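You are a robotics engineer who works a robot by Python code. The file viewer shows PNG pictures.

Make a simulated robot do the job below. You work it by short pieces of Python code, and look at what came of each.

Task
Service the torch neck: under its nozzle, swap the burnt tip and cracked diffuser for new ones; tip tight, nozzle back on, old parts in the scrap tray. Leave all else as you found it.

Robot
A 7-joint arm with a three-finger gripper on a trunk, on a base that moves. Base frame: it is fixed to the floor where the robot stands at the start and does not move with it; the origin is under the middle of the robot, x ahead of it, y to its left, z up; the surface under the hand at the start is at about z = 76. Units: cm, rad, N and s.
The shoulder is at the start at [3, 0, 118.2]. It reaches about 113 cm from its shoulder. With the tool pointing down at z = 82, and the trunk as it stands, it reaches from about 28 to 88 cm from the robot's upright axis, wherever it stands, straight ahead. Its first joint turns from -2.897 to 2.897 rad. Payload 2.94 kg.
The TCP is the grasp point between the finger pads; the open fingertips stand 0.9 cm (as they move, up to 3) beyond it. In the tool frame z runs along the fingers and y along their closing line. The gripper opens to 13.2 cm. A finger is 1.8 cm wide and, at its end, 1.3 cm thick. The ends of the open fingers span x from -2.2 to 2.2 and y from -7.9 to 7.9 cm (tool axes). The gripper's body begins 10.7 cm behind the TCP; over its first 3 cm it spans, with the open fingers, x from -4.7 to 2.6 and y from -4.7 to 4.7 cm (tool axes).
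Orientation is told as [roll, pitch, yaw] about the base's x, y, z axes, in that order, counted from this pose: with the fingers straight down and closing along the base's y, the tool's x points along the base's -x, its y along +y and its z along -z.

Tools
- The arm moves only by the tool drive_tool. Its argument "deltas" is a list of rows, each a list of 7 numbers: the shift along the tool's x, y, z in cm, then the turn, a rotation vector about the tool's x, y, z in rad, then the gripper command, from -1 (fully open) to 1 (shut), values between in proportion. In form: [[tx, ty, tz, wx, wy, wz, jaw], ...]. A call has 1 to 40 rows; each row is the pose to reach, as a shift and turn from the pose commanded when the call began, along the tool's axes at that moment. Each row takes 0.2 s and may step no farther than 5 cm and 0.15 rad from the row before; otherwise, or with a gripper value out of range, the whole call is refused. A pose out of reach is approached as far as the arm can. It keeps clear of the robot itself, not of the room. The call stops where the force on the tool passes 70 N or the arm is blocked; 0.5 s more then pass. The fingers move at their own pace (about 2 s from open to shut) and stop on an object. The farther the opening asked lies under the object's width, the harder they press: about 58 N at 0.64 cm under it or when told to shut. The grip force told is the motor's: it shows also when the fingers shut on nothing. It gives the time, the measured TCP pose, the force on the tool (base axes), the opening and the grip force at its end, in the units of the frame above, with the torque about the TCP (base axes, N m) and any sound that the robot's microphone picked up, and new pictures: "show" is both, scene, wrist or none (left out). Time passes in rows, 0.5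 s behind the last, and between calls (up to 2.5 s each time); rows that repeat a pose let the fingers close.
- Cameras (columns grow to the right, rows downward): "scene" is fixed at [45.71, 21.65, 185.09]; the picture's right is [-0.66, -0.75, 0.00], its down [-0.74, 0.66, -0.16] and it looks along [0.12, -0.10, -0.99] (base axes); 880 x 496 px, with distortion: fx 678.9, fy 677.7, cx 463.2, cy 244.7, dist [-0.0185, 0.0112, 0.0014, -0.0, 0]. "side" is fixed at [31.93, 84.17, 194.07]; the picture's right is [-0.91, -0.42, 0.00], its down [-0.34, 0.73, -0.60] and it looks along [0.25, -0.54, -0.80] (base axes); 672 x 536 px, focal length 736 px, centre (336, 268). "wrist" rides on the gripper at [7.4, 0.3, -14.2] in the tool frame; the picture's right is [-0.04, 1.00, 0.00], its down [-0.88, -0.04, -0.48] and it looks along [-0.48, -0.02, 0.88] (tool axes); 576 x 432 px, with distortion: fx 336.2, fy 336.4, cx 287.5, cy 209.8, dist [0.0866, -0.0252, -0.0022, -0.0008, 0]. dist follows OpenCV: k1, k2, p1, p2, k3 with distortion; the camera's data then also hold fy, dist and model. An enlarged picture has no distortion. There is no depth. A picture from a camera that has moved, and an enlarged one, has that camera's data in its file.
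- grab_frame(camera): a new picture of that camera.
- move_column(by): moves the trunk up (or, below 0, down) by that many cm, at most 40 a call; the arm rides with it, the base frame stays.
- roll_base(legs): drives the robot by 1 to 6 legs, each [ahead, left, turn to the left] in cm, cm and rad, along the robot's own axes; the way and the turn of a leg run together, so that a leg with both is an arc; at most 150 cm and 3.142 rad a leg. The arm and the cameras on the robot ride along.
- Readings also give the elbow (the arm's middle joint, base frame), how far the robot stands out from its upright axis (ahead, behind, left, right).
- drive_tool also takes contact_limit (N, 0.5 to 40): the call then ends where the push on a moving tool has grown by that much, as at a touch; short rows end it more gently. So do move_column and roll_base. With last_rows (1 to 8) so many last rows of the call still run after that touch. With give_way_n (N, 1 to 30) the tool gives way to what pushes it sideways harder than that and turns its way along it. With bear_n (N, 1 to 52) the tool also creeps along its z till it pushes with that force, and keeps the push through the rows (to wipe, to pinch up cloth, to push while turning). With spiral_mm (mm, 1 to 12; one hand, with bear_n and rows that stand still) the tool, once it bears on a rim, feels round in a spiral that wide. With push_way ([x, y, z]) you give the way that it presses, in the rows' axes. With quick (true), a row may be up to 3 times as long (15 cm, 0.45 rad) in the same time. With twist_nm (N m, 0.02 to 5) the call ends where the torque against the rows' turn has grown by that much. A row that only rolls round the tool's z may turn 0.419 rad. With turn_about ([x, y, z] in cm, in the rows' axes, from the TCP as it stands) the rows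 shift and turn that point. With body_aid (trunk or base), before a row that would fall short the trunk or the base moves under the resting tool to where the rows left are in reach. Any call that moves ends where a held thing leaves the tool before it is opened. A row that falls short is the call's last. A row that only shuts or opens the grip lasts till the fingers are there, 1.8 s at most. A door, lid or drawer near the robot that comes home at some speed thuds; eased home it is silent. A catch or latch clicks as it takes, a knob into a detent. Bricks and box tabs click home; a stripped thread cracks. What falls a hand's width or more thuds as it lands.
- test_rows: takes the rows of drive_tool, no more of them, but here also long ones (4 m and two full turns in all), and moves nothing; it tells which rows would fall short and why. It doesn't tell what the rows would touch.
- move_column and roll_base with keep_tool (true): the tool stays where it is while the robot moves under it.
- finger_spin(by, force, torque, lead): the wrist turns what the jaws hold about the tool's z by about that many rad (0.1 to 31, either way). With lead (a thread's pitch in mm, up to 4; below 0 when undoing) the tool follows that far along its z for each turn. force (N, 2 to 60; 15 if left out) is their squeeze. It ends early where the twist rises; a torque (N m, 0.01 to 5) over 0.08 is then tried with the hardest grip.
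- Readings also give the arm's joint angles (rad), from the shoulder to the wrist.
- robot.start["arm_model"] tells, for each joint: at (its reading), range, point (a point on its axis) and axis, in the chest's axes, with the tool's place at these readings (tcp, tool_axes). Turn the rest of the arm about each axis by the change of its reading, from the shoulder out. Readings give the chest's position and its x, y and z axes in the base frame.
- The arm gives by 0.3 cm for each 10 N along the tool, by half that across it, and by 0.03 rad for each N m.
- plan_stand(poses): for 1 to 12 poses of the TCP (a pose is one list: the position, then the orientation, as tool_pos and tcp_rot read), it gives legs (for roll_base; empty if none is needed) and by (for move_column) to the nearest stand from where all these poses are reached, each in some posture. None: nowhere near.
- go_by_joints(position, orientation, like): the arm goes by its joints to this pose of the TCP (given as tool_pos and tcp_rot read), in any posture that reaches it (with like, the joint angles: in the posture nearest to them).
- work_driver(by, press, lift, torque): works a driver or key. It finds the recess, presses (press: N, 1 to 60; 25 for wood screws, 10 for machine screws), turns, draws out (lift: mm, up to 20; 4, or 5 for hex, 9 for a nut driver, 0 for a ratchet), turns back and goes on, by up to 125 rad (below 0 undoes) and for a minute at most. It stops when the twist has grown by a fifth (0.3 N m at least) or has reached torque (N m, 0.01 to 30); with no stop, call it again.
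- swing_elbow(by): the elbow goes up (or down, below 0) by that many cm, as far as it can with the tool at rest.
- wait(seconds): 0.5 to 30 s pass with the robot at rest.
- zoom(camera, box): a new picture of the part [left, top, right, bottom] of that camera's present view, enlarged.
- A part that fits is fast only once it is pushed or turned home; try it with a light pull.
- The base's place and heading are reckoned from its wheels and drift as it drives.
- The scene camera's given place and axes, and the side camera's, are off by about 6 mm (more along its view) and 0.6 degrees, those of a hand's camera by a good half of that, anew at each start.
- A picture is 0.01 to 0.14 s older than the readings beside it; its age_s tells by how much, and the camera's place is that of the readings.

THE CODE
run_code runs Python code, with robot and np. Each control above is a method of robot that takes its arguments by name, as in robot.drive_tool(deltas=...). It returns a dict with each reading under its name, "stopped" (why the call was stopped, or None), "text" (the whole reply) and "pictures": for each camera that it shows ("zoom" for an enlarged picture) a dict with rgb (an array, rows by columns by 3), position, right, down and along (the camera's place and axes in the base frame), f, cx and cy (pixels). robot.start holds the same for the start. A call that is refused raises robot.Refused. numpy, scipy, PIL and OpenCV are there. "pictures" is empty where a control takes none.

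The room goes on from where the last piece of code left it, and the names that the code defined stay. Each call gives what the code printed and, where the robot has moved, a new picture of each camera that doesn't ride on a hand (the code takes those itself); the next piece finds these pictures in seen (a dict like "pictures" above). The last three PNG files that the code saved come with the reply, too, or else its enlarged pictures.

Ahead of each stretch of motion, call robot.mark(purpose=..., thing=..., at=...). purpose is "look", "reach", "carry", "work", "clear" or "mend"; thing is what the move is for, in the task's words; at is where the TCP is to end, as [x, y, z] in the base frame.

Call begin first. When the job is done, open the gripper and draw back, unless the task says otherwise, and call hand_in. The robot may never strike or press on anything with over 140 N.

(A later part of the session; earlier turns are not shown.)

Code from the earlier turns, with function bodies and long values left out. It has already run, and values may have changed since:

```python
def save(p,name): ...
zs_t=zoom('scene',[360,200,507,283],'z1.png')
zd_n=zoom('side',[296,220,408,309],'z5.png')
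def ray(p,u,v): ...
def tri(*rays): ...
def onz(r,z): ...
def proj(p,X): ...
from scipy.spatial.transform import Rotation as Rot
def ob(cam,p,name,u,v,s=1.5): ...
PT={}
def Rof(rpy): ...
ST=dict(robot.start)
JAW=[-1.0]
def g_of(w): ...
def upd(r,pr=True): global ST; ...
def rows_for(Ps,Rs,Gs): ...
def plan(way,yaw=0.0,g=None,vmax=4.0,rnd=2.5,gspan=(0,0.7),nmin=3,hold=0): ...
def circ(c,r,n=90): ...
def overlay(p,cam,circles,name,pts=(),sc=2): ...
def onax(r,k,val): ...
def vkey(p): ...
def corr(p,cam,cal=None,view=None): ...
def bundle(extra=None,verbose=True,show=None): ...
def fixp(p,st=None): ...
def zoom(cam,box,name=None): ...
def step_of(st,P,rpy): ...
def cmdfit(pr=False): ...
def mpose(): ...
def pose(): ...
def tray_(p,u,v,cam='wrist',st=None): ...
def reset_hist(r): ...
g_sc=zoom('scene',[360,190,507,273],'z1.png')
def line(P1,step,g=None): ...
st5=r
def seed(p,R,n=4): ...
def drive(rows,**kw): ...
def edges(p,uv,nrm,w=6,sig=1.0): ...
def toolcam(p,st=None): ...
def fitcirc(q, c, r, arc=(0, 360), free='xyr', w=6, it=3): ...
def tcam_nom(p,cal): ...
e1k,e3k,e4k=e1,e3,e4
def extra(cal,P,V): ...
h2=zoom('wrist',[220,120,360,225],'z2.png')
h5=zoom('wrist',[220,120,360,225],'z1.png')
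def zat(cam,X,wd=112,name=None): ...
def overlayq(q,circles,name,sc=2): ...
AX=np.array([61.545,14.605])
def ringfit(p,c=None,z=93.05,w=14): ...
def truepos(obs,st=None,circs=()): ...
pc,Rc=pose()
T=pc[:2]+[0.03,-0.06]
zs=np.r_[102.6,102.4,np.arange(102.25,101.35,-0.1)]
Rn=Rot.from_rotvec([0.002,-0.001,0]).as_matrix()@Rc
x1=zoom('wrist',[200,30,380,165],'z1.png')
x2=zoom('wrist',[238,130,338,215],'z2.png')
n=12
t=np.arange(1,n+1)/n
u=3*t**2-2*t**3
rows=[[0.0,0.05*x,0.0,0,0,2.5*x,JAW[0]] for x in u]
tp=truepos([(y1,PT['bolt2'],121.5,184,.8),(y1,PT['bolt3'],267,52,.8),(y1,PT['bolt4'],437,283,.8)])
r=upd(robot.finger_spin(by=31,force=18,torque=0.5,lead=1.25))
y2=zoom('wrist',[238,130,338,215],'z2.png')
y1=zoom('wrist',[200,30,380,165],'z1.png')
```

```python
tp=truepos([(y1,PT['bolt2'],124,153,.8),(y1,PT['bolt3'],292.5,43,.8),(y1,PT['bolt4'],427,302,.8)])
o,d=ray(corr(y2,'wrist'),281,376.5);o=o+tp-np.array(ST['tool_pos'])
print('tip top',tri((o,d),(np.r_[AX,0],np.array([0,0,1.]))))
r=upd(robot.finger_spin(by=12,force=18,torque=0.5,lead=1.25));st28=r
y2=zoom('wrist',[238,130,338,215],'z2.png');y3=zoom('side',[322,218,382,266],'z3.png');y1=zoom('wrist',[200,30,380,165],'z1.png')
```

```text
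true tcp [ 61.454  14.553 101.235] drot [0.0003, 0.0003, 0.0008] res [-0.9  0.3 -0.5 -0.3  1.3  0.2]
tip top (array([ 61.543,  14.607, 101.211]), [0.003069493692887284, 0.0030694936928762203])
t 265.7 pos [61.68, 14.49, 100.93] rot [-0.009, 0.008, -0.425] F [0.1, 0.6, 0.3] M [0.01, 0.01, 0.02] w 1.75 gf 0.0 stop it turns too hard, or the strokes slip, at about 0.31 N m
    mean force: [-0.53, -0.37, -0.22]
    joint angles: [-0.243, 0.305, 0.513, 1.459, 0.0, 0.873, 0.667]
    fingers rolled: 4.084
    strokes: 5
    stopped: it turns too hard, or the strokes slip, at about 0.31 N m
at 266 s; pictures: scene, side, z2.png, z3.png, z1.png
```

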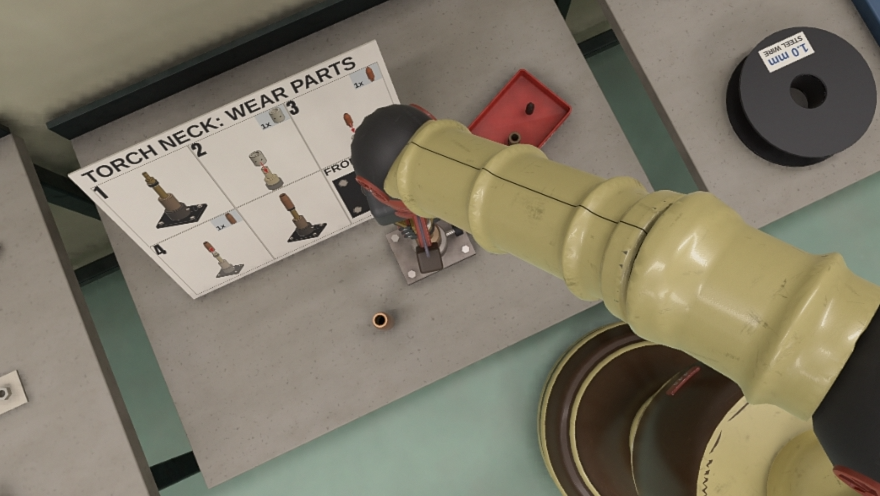

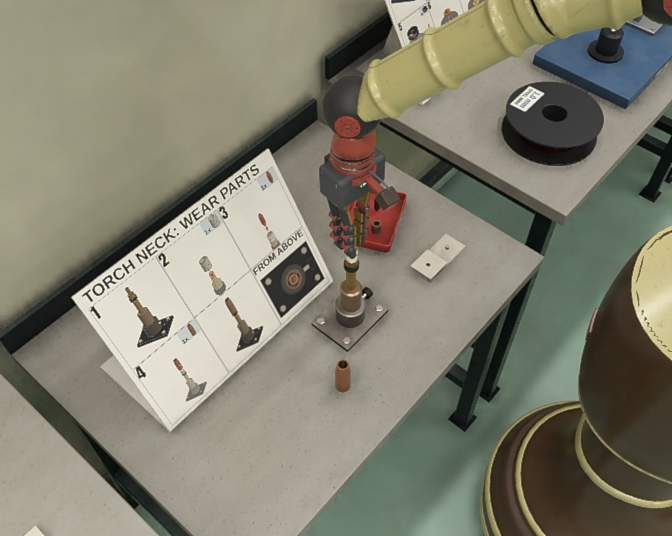

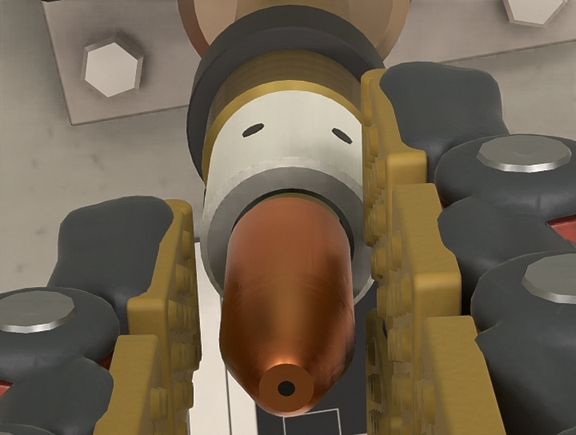

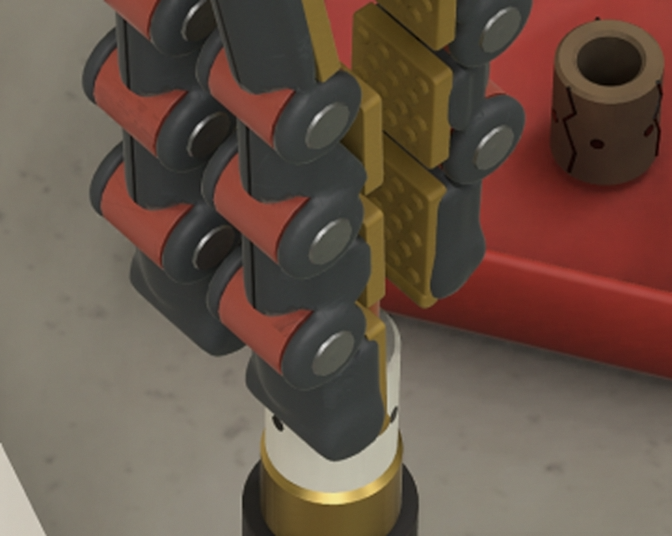

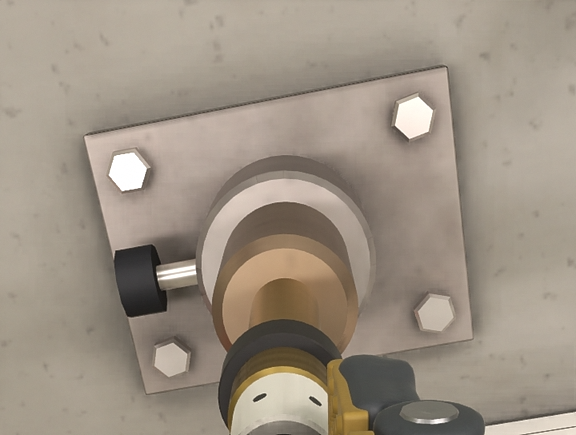

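```python
print(r['text'])
tp=truepos([(y1,PT['bolt1'],128,172,.8),(y1,PT['bolt2'],413.5,117.5,.8),(y1,PT['bolt3'],436,313,.8),(y1,PT['bolt4'],170,359,.8)])
def toph(p,u,v,dt):
    o,d=ray(corr(p,'wrist',view={}),u,v)
    return tri((o+dt,d),(np.r_[AX,0],np.array([0,0,1.])))
print('new tip top',toph(y2,286,388,tp-np.array(ST['tool_pos'])))
# relative to the black ring, which needs no pose reading
def ringfit2(p,yaw,z=93.2):
    q=corr(p,'wrist',view={});a=180+np.degrees(yaw)
    x,e=fitcirc(q,np.r_[AX,z],1.35,arc=(a-45,a+65),free='xy',w=22)
    return np.r_[AX-x[:2],0],e
y4=zoom('wrist',[220,120,360,225],'z1.png')
dt,e=ringfit2(y4,-0.425);print(dt,e,'new',toph(y2,286,388,dt))
dt,e=ringfit2(h5,0);print(dt,e,'old',toph(h5,282,357,dt))
dt,e=ringfit2(h2,0);print(dt,e,'old',toph(h2,277,281,dt))
save(h5,'z2.png')
```

```text
time: 265.7
tool_pos: [61.68, 14.49, 100.93]
tcp_rot: [-0.009, 0.008, -0.425]
contact_force: [0.1, 0.6, 0.3]
mean force: [-0.53, -0.37, -0.22]
moment: [0.01, 0.01, 0.02]
gripper_width: 1.75
gripper_force: 0.0
joint angles: [-0.243, 0.305, 0.513, 1.459, 0.0, 0.873, 0.667]
elbow: [28.01, 6.43, 151.9]
trunk travel left (down, up): [-24.6, 29.4]
robot x, y, heading: [-0.08, 0.21, -0.005]
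stands out: [67.8, 27.0, 27.6, 27.0]
chest position: [0.67, 0.12, 118.12]
chest axes: [[1.0, 0.0, -0.005], [0.0, 1.0, -0.002], [0.005, 0.002, 1.0]]
fingers rolled: 4.084
strokes: 5
stopped: it turns too hard, or the strokes slip, at about 0.31 N m
true tcp [ 61.615  14.532 100.948] drot [0.0003, 0.0005, 0.0004] res [-0.5 -0.7 -0.3 -0.4 -0.   0.3  0.9  0.6]
new tip top (array([ 61.553,  14.62 , 101.144]), [0.016463176061147035, 0.01646317606114744])
[ 0.037 -0.039  0.   ] 0.2179605681058202 new (array([ 61.547,  14.609, 101.378]), [0.00412337633059198, 0.004123376330582361])
[ 0.023 -0.038  0.   ] 0.24178195101067712 old (array([ 61.545,  14.615, 101.256]), [0.009858710889380472, 0.00985871088937812])
[ 0.029 -0.004  0.   ] 0.22030495632685648 old (array([ 61.545,  14.605, 101.324]), [0.00038833622250399616, 0.00038833622250372283])
at 266 s; pictures: z1.png, z2.png
```

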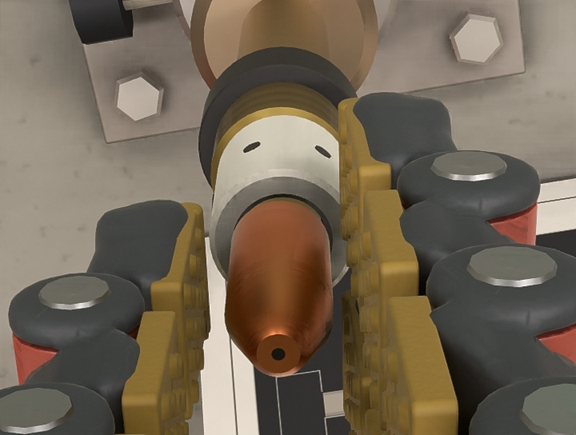

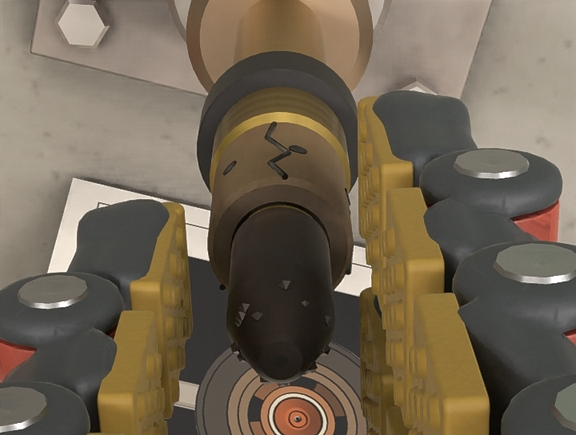

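```python
seed([61.59,14.56,100.95],Rof([-0.006,0.005,-0.425]),2);JAW[0]=g_of(2.4)
nz1=zat('scene',[57,28.05,82],147);nz2=zat('side',[57,28.05,81],112)
a_=fitcirc(corr(nz1,'scene'),[57,28.05,83.85],0.82,free='xy',w=10);b_=fitcirc(corr(nz2,'side'),[57,28.05,83.85],0.82,free='xy',w=7);print(a_,b_)
robot.mark(purpose='reach',thing='nozzle',at=[57.0,28.03,81.35])
pc,Rc=pose()
rows=plan([[pc[0],pc[1],108.5],[57.0,28.03,106],[57.0,28.03,85.5]],yaw=0.0,g=g_of(4.4),gspan=(0,.25),rnd=[3,6],vmax=4.0)
p_,R_=pose();print(np.array([p_+R_@np.array(x[:3]) for x in rows]))
r=drive(rows);st29=r
A1=zoom('side',[296,220,408,309],'z1.png');A2=zoom('scene',[360,200,507,283],'z2.png');A3=zoom('wrist',[220,110,360,215],'z3.png')
```

```text
(array([56.915, 28.113, 83.85 ,  0.82 ]), 0.4684377323033786) (array([56.905, 28.127, 83.85 ,  0.82 ]), 0.4906382498519536)
[[ 61.59   14.56  101.438]
 [ 61.59   14.56  102.812]
 [ 61.59   14.56  104.935]
 [ 61.263  15.519 107.29 ]
 [ 60.248  18.498 107.691]
 [ 59.116  21.821 107.152]
 [ 58.006  25.078 105.775]
 [ 57.325  27.076 102.636]
 [ 57.057  27.864  98.982]
 [ 57.     28.03   95.435]
 [ 57.     28.03   92.221]
 [ 57.     28.03   89.485]
 [ 57.     28.03   87.362]
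 [ 57.     28.03   85.988]
 [ 57.     28.03   85.5  ]]
t 269.1 pos [57.05, 28.2, 85.47] rot [0.003, 0.006, 0.002] F [0.9, -1.0, 0.8] M [0.0, -0.01, 0.0] w 4.42 gf 0.1 stop None
    joint angles: [-0.476, 0.504, 0.616, 1.396, 0.007, 0.623, 0.469]
    joints allow a turn about the tool's z of: [2.443, -3.491]
at 269 s; pictures: scene, side, z1.png, z2.png, z3.png
```

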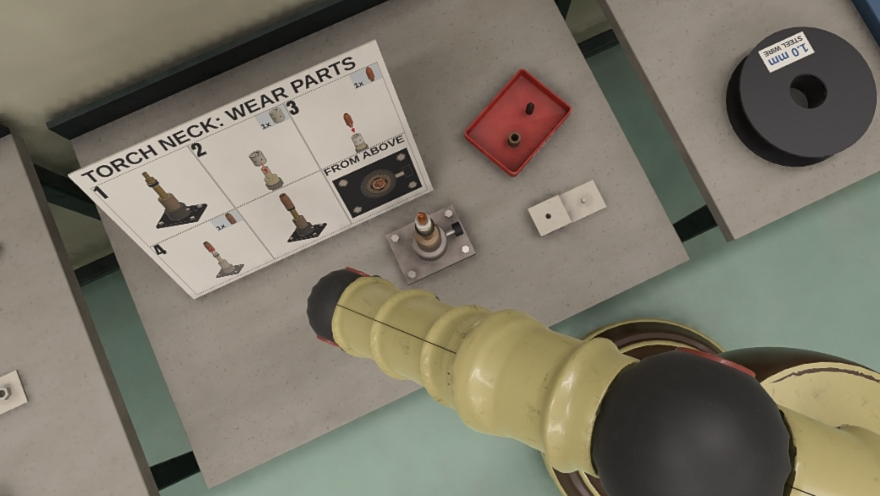

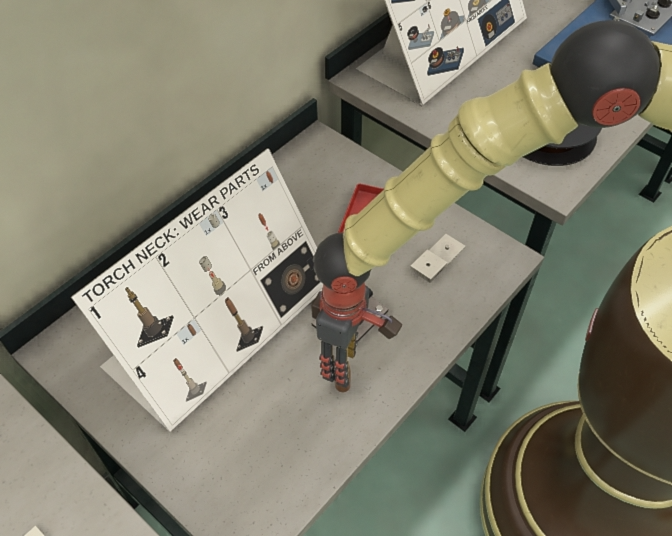

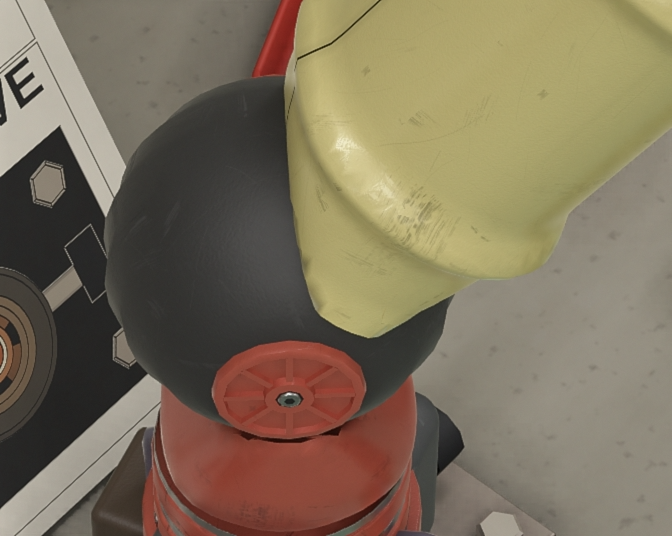

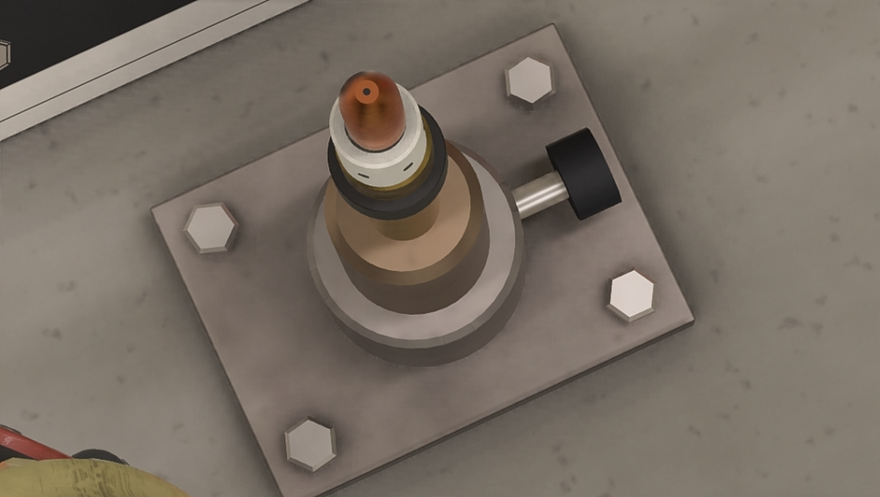

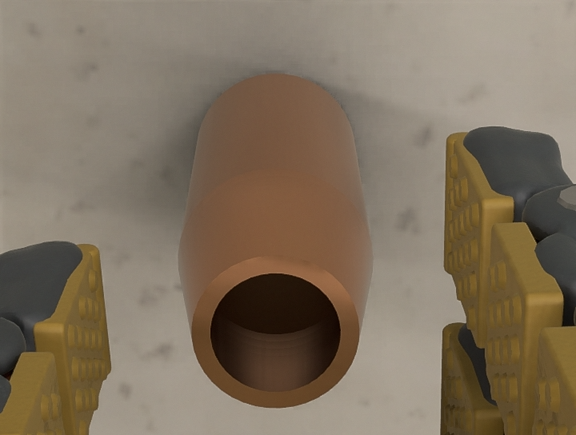

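```python
print('old',fitcirc(corr(zs_t,'scene'),PT['otip'],0.25,free='yzr',w=3),fitcirc(corr(g_sc,'scene'),PT['otip'],0.25,free='yzr',w=3))
print('new',fitcirc(corr(A2,'scene'),PT['otip'],0.25,free='yzr',w=3),fitcirc(corr(A2,'scene'),PT['otip'],0.07,free='yzr',w=2.5))
q=toolcam(e3k,st5);ref_t=fitcirc(q,[0.02,0.05,-2.5],0.82,w=10)[0];q=toolcam(e4k,st5);ref_b=fitcirc(q,[0.02,0.02,5.05],1.37,arc=(-70,70),free='xy',w=10)[0]
print('ref',ref_t,ref_b)
q=toolcam(A3);dz=85.47-81.34
c0=onax(tray_(A3,275.5,332),2,-2.5+dz)
nt=fitcirc(q,c0,0.82)[0];nb=fitcirc(q,c0+[0,0,7.55],1.37,arc=(-70,70),free='xy',w=10)[0];print(nt,nb)
Pm,Rm=mpose();print(Pm+Rm@nt[:3],Pm+Rm@nb[:3])
cmdfit(True)
```

```text
old (array([ 61.55 ,  14.607, 101.073,   0.254]), 0.002520654808980525) (array([ 61.55 ,  14.612, 101.106,   0.251]), 0.008166575914784884)
new (array([ 61.55 ,  14.607, 101.077,   0.254]), 0.2000209072480446) (array([ 61.55 ,  14.61 , 101.095,   0.074]), 0.004999516138800347)
ref [ 0.008  0.087 -2.5    0.821] [0.04  0.039 5.05  1.37 ]
[0.012 0.02  1.63  0.822] [-0.003 -0.014  9.18   1.37 ]
[57.028 28.225 83.84 ] [56.997 28.214 76.29 ]
cmd [57.01  28.102 85.509] [0.0018, 0.0009, -0.0003]
[[-0.019 -0.042  0.019 -0.002 -0.001  0.   ]
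 [-0.019 -0.042  0.019 -0.002 -0.001  0.   ]
 [ 0.04   0.098 -0.039  0.001  0.005  0.002]]
at 269 s; pictures: none, as the robot has not moved
```

```python
pc,Rc=pose()
rows=plan([pc+[0.0,-0.04,-4.15]],yaw=[0.001,-0.001,0],vmax=1.6,g=g_of(3.6),gspan=(0,1))
rows+=[rows[-1][:6]+[g_of(1.8)]]
r=drive(rows);st30=r
B1=zoom('wrist',[236,200,340,278],'z1.png');B2=zoom('wrist',[236,130,340,208],'z2.png')
print(fitcirc(toolcam(B1),[0.02,0.05,-2.5],0.82,w=14),fitcirc(toolcam(B2),[0.02,0.02,5.05],1.37,arc=(-70,70),free='xy',w=12))
```

```text
t 272.0 pos [57.07, 28.02, 81.43] rot [-0.004, 0.0, 0.002] F [0.2, 0.0, -0.3] M [-0.03, 0.02, -0.02] w 2.57 gf 54.5 stop None
    joint angles: [-0.478, 0.567, 0.637, 1.367, -0.005, 0.567, 0.482]
    joints allow a turn about the tool's z of: [2.443, -3.491]
(array([ 0.013,  0.026, -2.5  ,  0.816]), 0.23660773745750496) (array([0.039, 0.075, 5.05 , 1.37 ]), 0.24147742346453321)
at 272 s; pictures: scene, side, z1.png, z2.png
```

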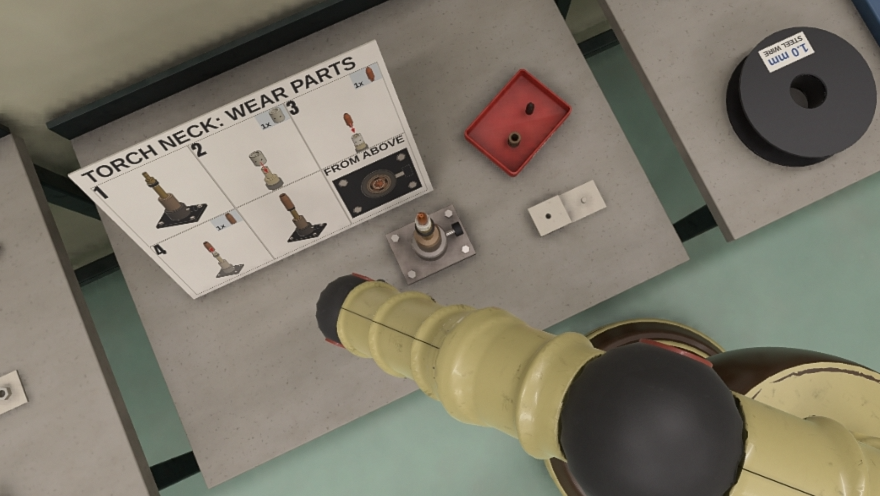

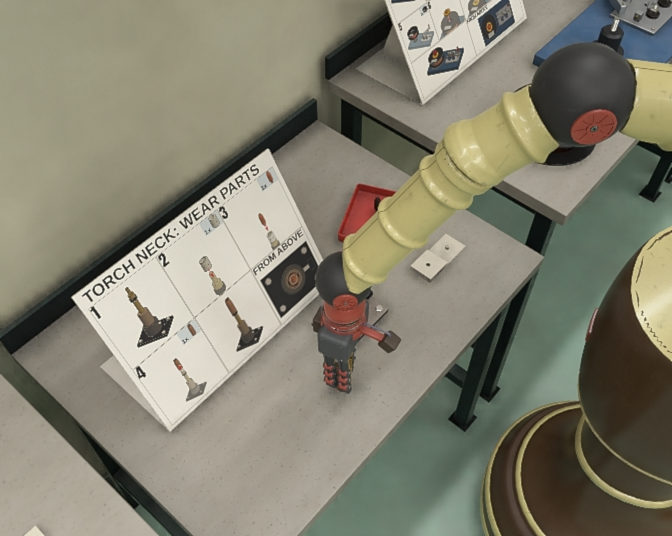

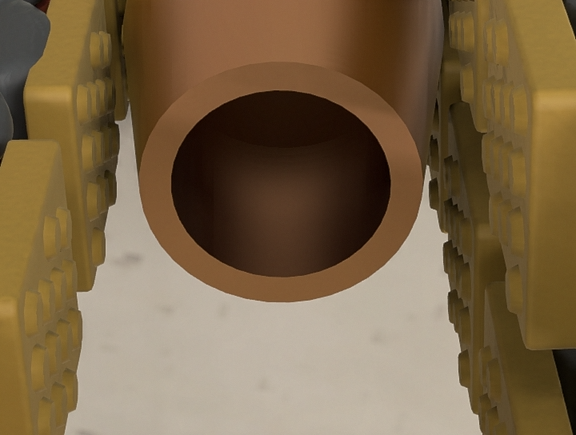

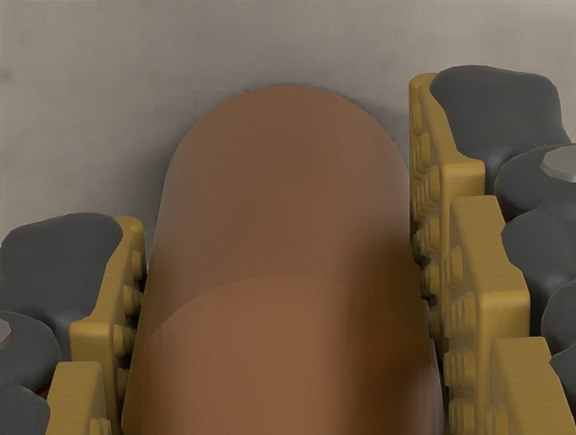

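```python
robot.mark(purpose='carry',thing='nozzle',at=[61.57,14.55,98.85])
pc,Rc=pose()
rows=plan([[pc[0],pc[1],109.5],[61.57,14.55,110.5],[61.57,14.55,104.6]],yaw=[-0.002,-0.001,0],rnd=[9,2.5],vmax=3.6)
p_,R_=pose();print(np.array([p_+R_@np.array(x[:3]) for x in rows])[-10:])
r=drive(rows);st31=r
C1=zoom('wrist',[200,30,380,165],'z1.png');C2=zoom('wrist',[236,110,340,188],'z2.png');C3=zoom('side',[322,224,382,272],'z3.png')
```

```text
[[ 57.244  27.388 105.263]
 [ 57.823  25.669 108.175]
 [ 58.757  22.899 109.729]
 [ 59.755  19.937 110.101]
 [ 60.673  17.212 110.303]
 [ 61.406  15.036 109.579]
 [ 61.57   14.55  107.573]
 [ 61.57   14.55  105.973]
 [ 61.57   14.55  104.956]
 [ 61.57   14.55  104.6  ]]
t 276.3 pos [61.47, 14.51, 104.7] rot [-0.003, 0.0, 0.002] F [0.3, -0.9, -1.8] M [-0.02, -0.01, -0.03] w 2.57 gf 54.3 stop None
    joint angles: [-0.244, 0.264, 0.487, 1.466, -0.003, 0.923, 0.244]
    joints allow a turn about the tool's z of: [2.618, -3.142]
at 276 s; pictures: scene, side, z1.png, z2.png, z3.png
```

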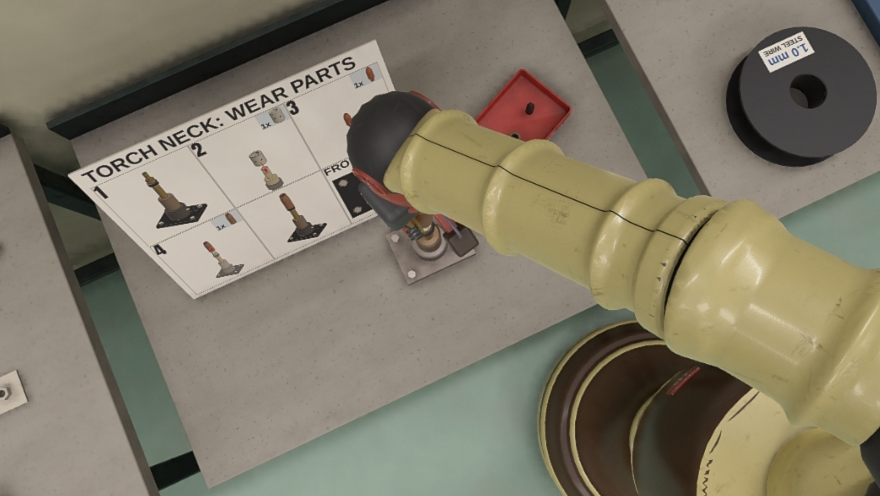

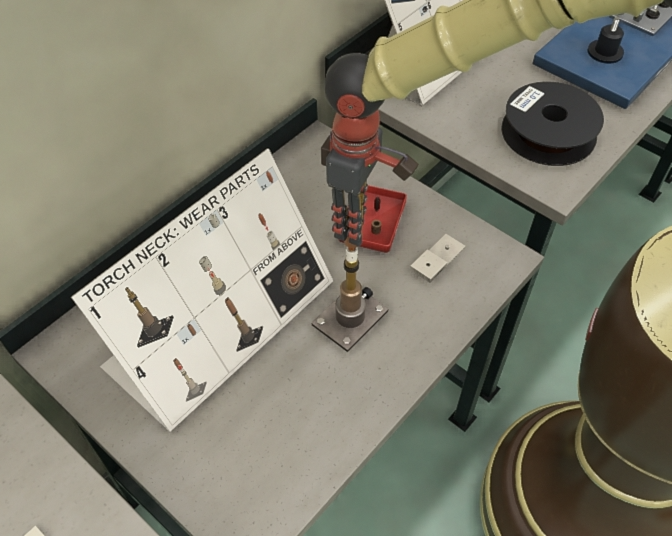

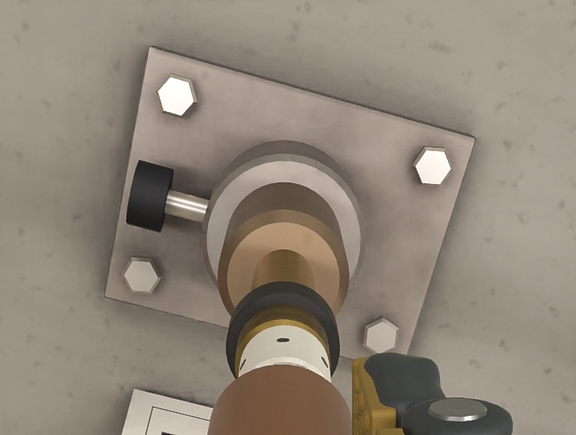

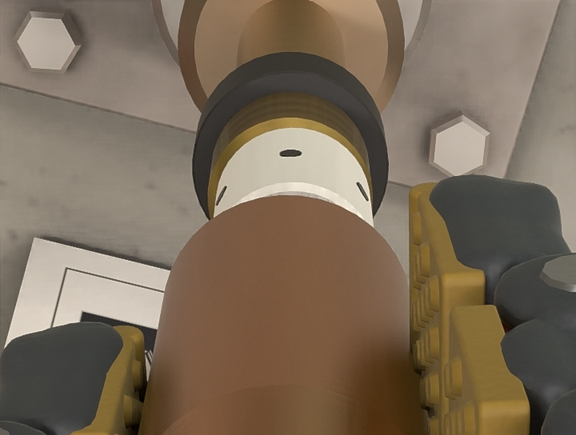

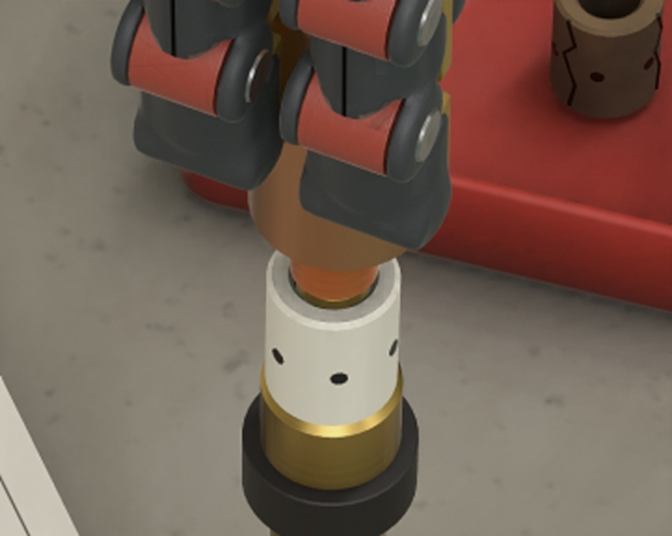

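```python
tp=truepos([(C1,PT['bolt1'],176,96,.8),(C1,PT['bolt2'],433,166.5,.8),(C1,PT['bolt4'],141,275,.8),(C2,PT['bolt3'],459.5,147,1.5)])
Pm,Rm=mpose()
nb=fitcirc(toolcam(C2),[0.04,0.07,5.05],1.37,arc=(-80,80),free='xy',w=6)[0]
print('nozzle bottom',tp+Rm@nb[:3],'top',tp+Rm@[0.013,0.026,-2.5],'axis',AX)
print('ring apparent',ringfit(C2),'nozzle apparent',Pm+Rm@nb[:3])
print('side',fitcirc(corr(C3,'side'),tp+Rm@nb[:3],1.36,arc=(25,150),free='xz',w=6),fitcirc(corr(C3,'side'),np.r_[AX,97.88],.98,arc=[(-10,50),(175,235)],free='x',w=4))
cmdfit(True)
```

```text
true tcp [ 61.494  14.623 104.708] drot [0.001, -0.0003, 0.0004] res [-0.  -0.2 -0.4 -0.1  0.3  0.5  0.6 -0. ]
nozzle bottom [61.464 14.654 99.657] top [ 61.481  14.656 107.207] axis [61.545 14.605]
ring apparent (array([61.444, 14.534]), 0.24) nozzle apparent [61.44  14.541 99.65 ]
side (array([61.465, 14.654, 99.59 ,  1.36 ]), 0.2501694158327174) (array([61.551, 14.605, 97.88 ,  0.98 ]), 1.8104213600328145)
cmd [ 61.547  14.543 104.621] [-0.0022, -0.0014, 0.0001]
[[-0.014 -0.029 -0.025 -0.001 -0.     0.   ]
 [-0.014 -0.029 -0.025 -0.001 -0.     0.   ]
 [ 0.042  0.129 -0.067  0.002  0.006  0.002]
 [ 0.06  -0.007  0.043 -0.004  0.001  0.002]
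 [-0.077 -0.033  0.079 -0.001  0.001  0.002]]
at 276 s; pictures: none, as the robot has not moved
```

```python
pc,Rc=pose()
T=pc[:2]+[0.065,-0.015]
zs=np.r_[104.3,103.9,103.5,np.arange(103.25,102.7,-0.2),np.arange(102.5,100.9,-0.4),np.arange(100.7,98.7,-0.2)]
r=drive(rows_for([np.r_[T,z] for z in zs],[None]*len(zs),[JAW[0]]*len(zs)),contact_limit=7);st32=r
C2=zoom('wrist',[178,120,398,285],'z2.png');C3=zoom('side',[322,230,382,278],'z3.png')
```

```text
t 280.9 pos [61.6, 14.55, 99.37] rot [0.001, 0.001, 0.001] F [-0.2, 1.8, -0.8] M [0.09, 0.01, -0.02] w 2.57 gf 54.1 stop stopped in row 20: the force on the tool changed by as much as was asked; the commanded pose now lies on the row's line, as far along as the tool got
    joint angles: [-0.241, 0.311, 0.529, 1.468, 0.002, 0.831, 0.239]
    joints allow a turn about the tool's z of: [2.618, -3.142]
    stopped in row 20: the force on the tool changed by as much as was asked; the commanded pose now lies on the row's line, as far along as the tool got
at 281 s; pictures: scene, side, z2.png, z3.png
```

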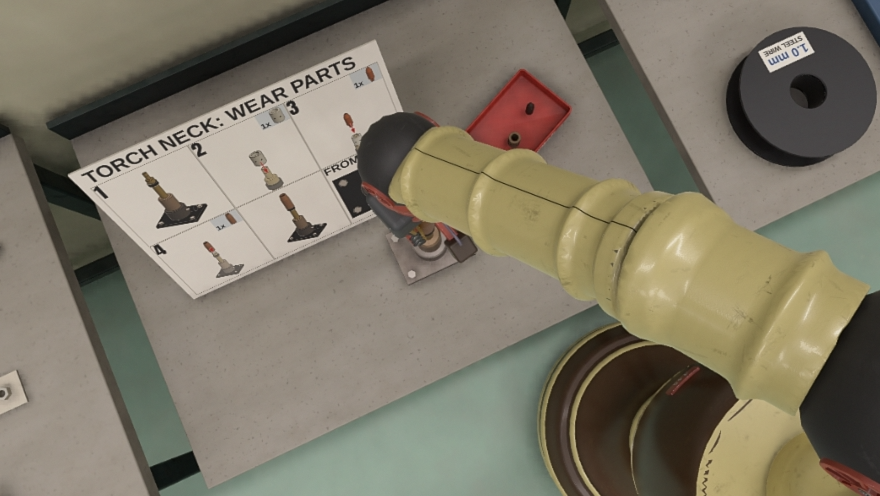

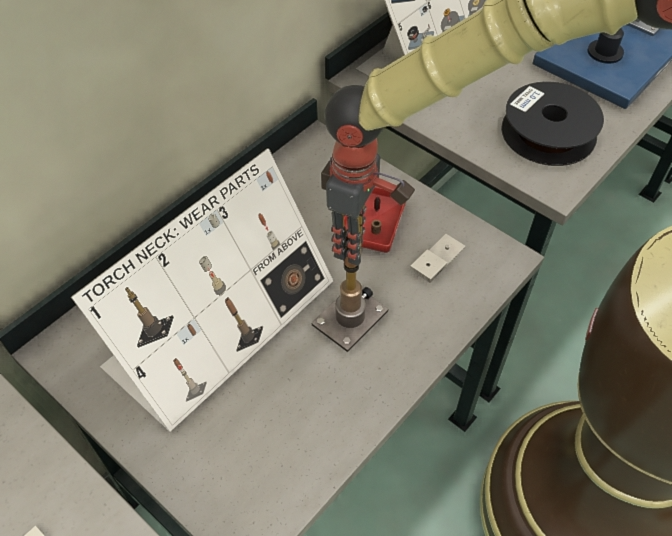

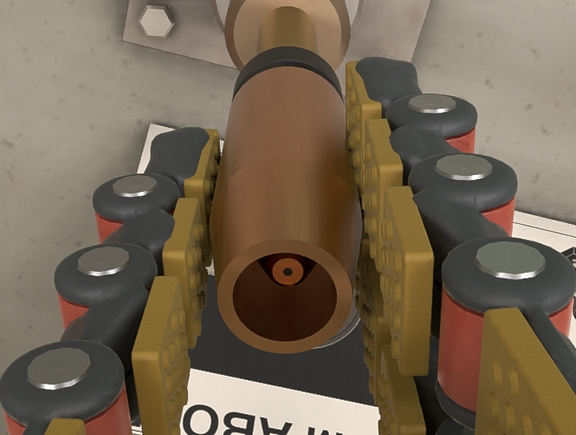

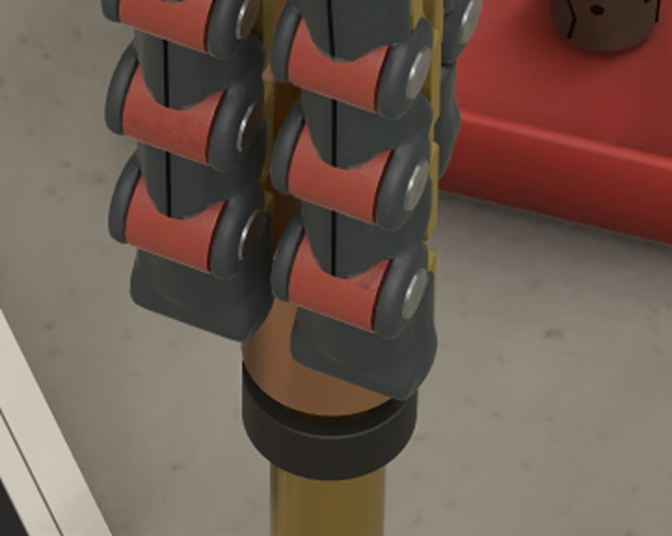

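```python
robot.mark(purpose='work',thing='nozzle',at=[61.58,14.56,98.85])
pc,Rc=pose()
r=drive(line([pc[0],pc[1]+0.02,97.7],0.14),contact_limit=30);st33=r
C2=zoom('wrist',[178,120,398,285],'z2.png');C3=zoom('side',[322,230,382,278],'z3.png')
```

```text
t 283.5 pos [61.53, 14.56, 99.01] rot [-0.001, 0.002, 0.001] F [-8.4, 1.6, 20.0] M [0.07, 0.23, 0.0] w 2.57 gf 54.4 stop None
    joint angles: [-0.241, 0.33, 0.529, 1.454, 0.0, 0.829, 0.239]
    joints allow a turn about the tool's z of: [2.618, -3.142]
    heard: snap
at 284 s; pictures: scene, side, z2.png, z3.png
```

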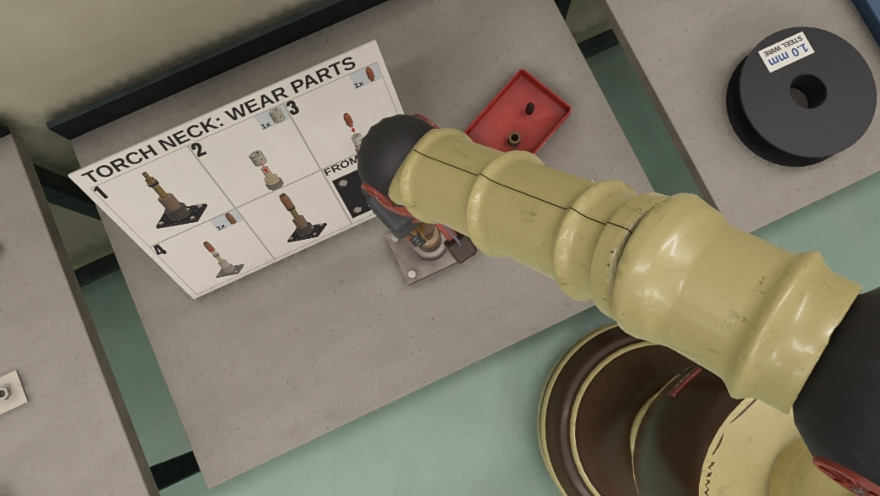

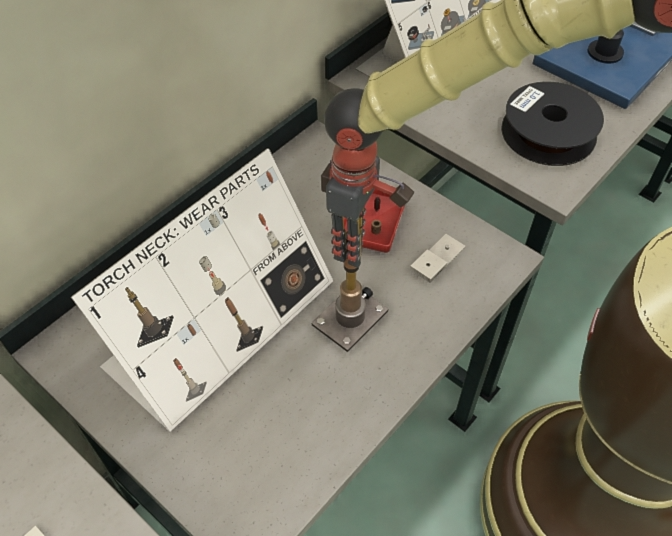

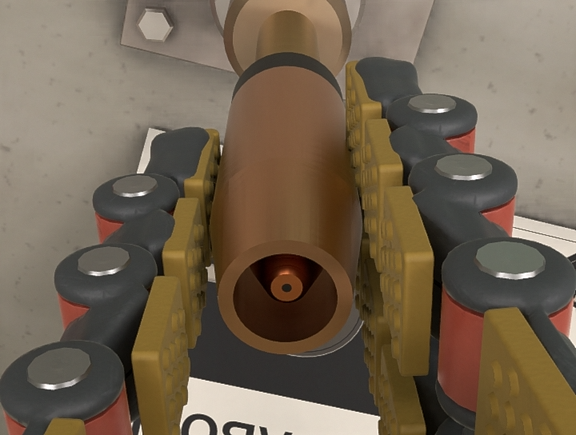

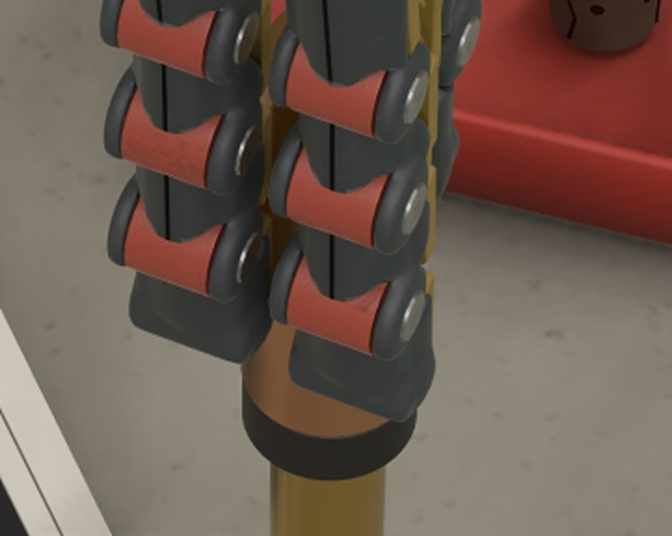

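```python
rows=[[0,0,-z,0,0,0,JAW[0]] for z in (0.35,0.75,1.1,1.3,1.42,1.42,1.42)]
r=upd(robot.drive_tool(deltas=rows,show='none'));st34=r
C2=zoom('wrist',[178,120,398,285],'z2.png');C4=zoom('side',[322,230,382,278],'z3.png')
```

```text
t 285.0 pos [61.52, 14.57, 99.01] rot [-0.001, 0.001, 0.001] F [1.4, 1.5, -11.6] M [0.09, -0.07, 0.0] w 2.57 gf 54.2 stop None
    mean force: [0.47, 1.55, -10.76]
    joint angles: [-0.243, 0.312, 0.534, 1.471, -0.002, 0.82, 0.241]
    joints allow a turn about the tool's z of: [2.618, -3.142]
at 285 s; pictures: scene, side, z2.png, z3.png
```

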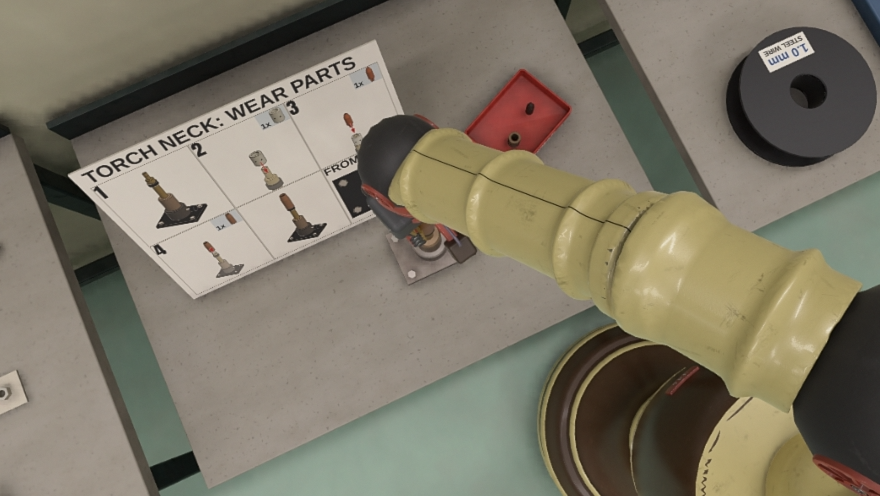

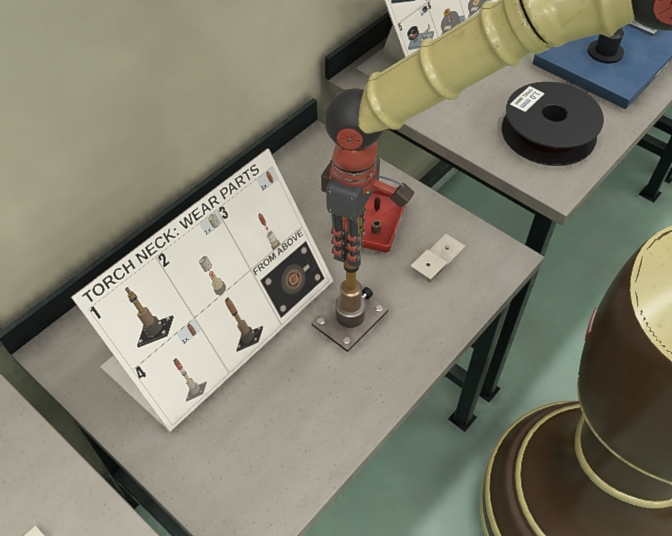

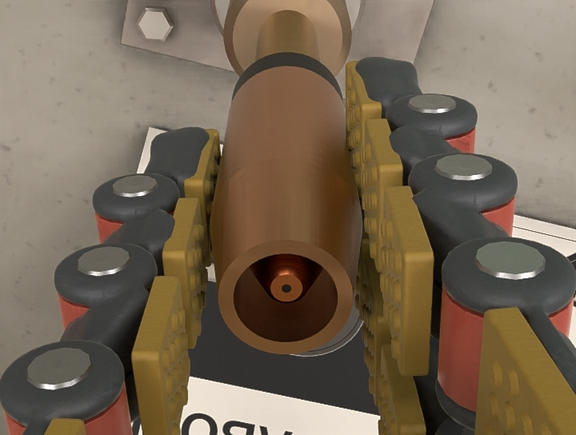

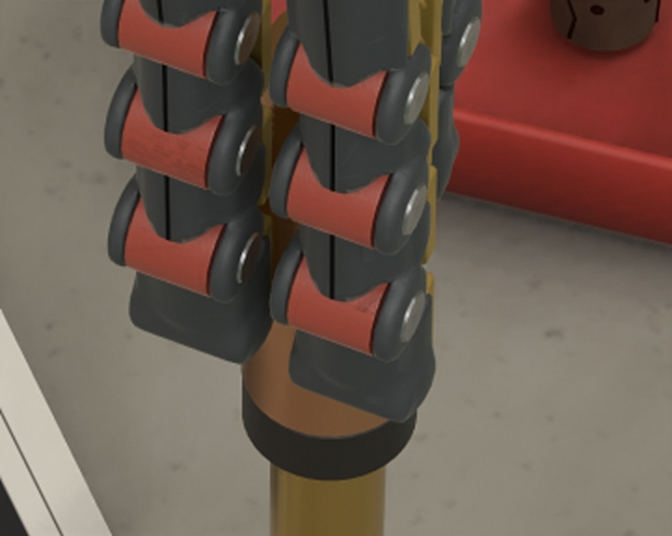

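```python
robot.mark(purpose='clear',thing='nozzle',at=[48,0,116])
r=upd(robot.drive_tool(deltas=[[0,0,0,0,0,0,g_of(4.6)]],show='none'));JAW[0]=g_of(4.6)
seed(r['tool_pos'],Rof([-0.001,0,0.001]),2)
pc,Rc=pose()
r=drive(plan([[pc[0],pc[1],111],[48,0,116]],yaw=0.0,g=-1.0,gspan=(0.1,0.9),rnd=[4],vmax=4.0))
E1=zoom('side',[296,220,408,309],'z1.png');E2=zoom('scene',[360,200,507,283],'z2.png');E3=zoom('side',[320,175,432,264],'z3.png')
for p in (zd_n,E1): print(fitcirc(corr(p,'side'),PT['noz'],0.81,free='xzr',w=4))
for p in (zs_t,E2): print(fitcirc(corr(p,'scene'),PT['noz'],0.81,free='xyr',w=4))
```

```text
t 287.1 pos [61.56, 14.56, 98.96] rot [-0.003, 0.0, 0.001] F [0.6, 0.5, -1.2] M [0.01, 0.03, 0.02] w 4.61 gf 0.1 stop None
    mean force: [-0.87, 0.31, -0.12]
    joint angles: [-0.243, 0.319, 0.532, 1.464, -0.003, 0.822, 0.243]
    joints allow a turn about the tool's z of: [2.618, -3.142]
t 289.9 pos [48.11, -0.22, 116.44] rot [-0.001, -0.004, 0.006] F [0.4, -0.7, -1.2] M [0.01, 0.01, 0.01] w 13.2 gf 0.0 stop None
    joint angles: [0.009, -0.169, 0.463, 1.801, 0.0, 1.042, -0.012]
    joints allow a turn about the tool's z of: [2.967, -2.967]
(array([ 61.575,  14.607, 101.362,   0.806]), 0.007649741494131647)
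(array([ 61.6  ,  14.607, 101.369,   0.806]), 0.0028846984258303725)
(array([ 61.555,  14.606, 101.361,   0.811]), 0.005078199887060631)
(array([ 61.583,  14.594, 101.361,   0.812]), 0.011999134439212043)
at 290 s; pictures: scene, side, z1.png, z2.png, z3.png
```

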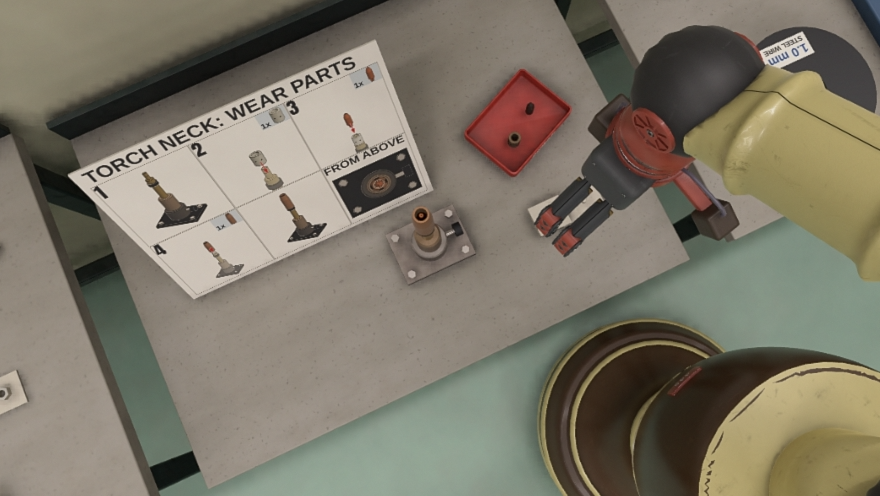

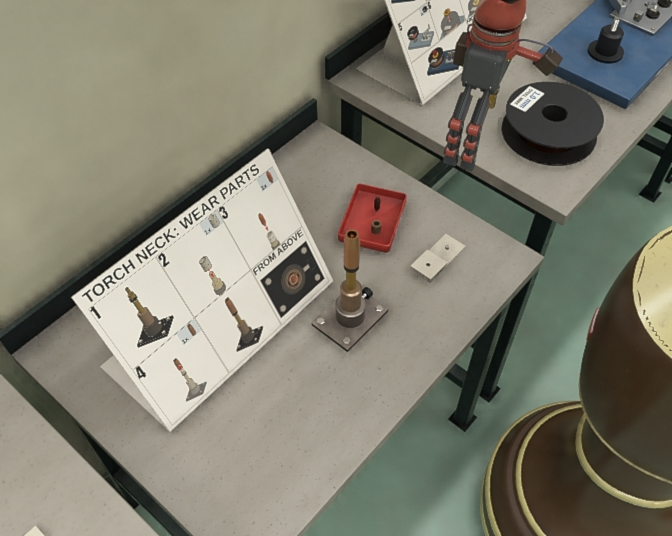

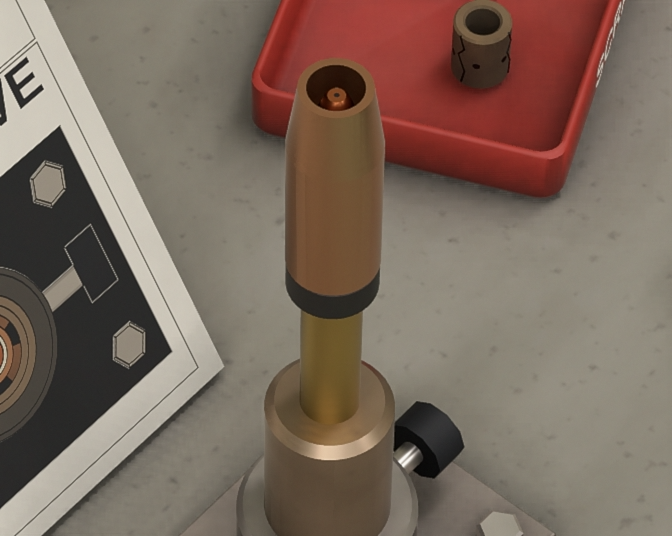

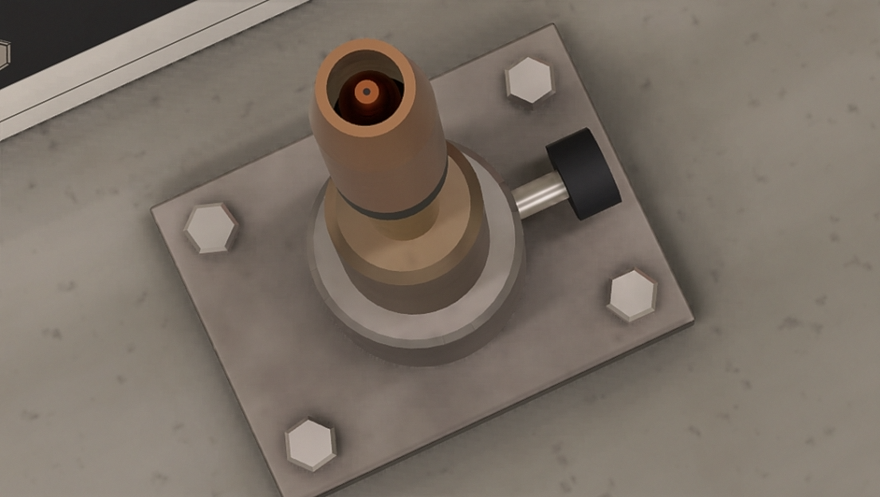

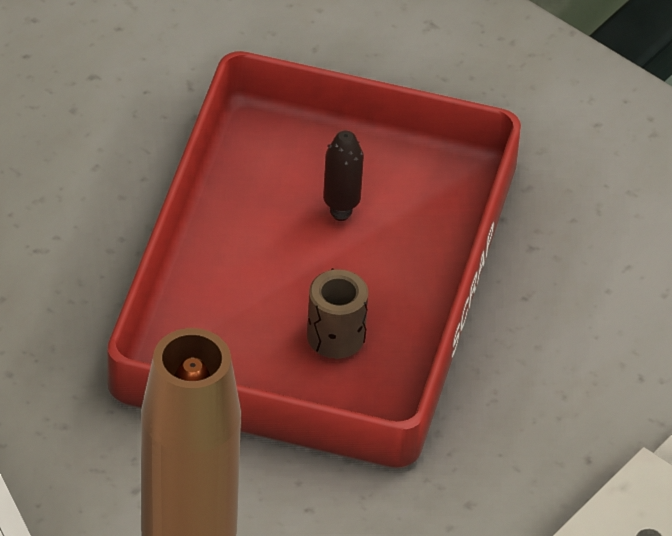

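Request:
hand_in()

```text
Handed in.
```

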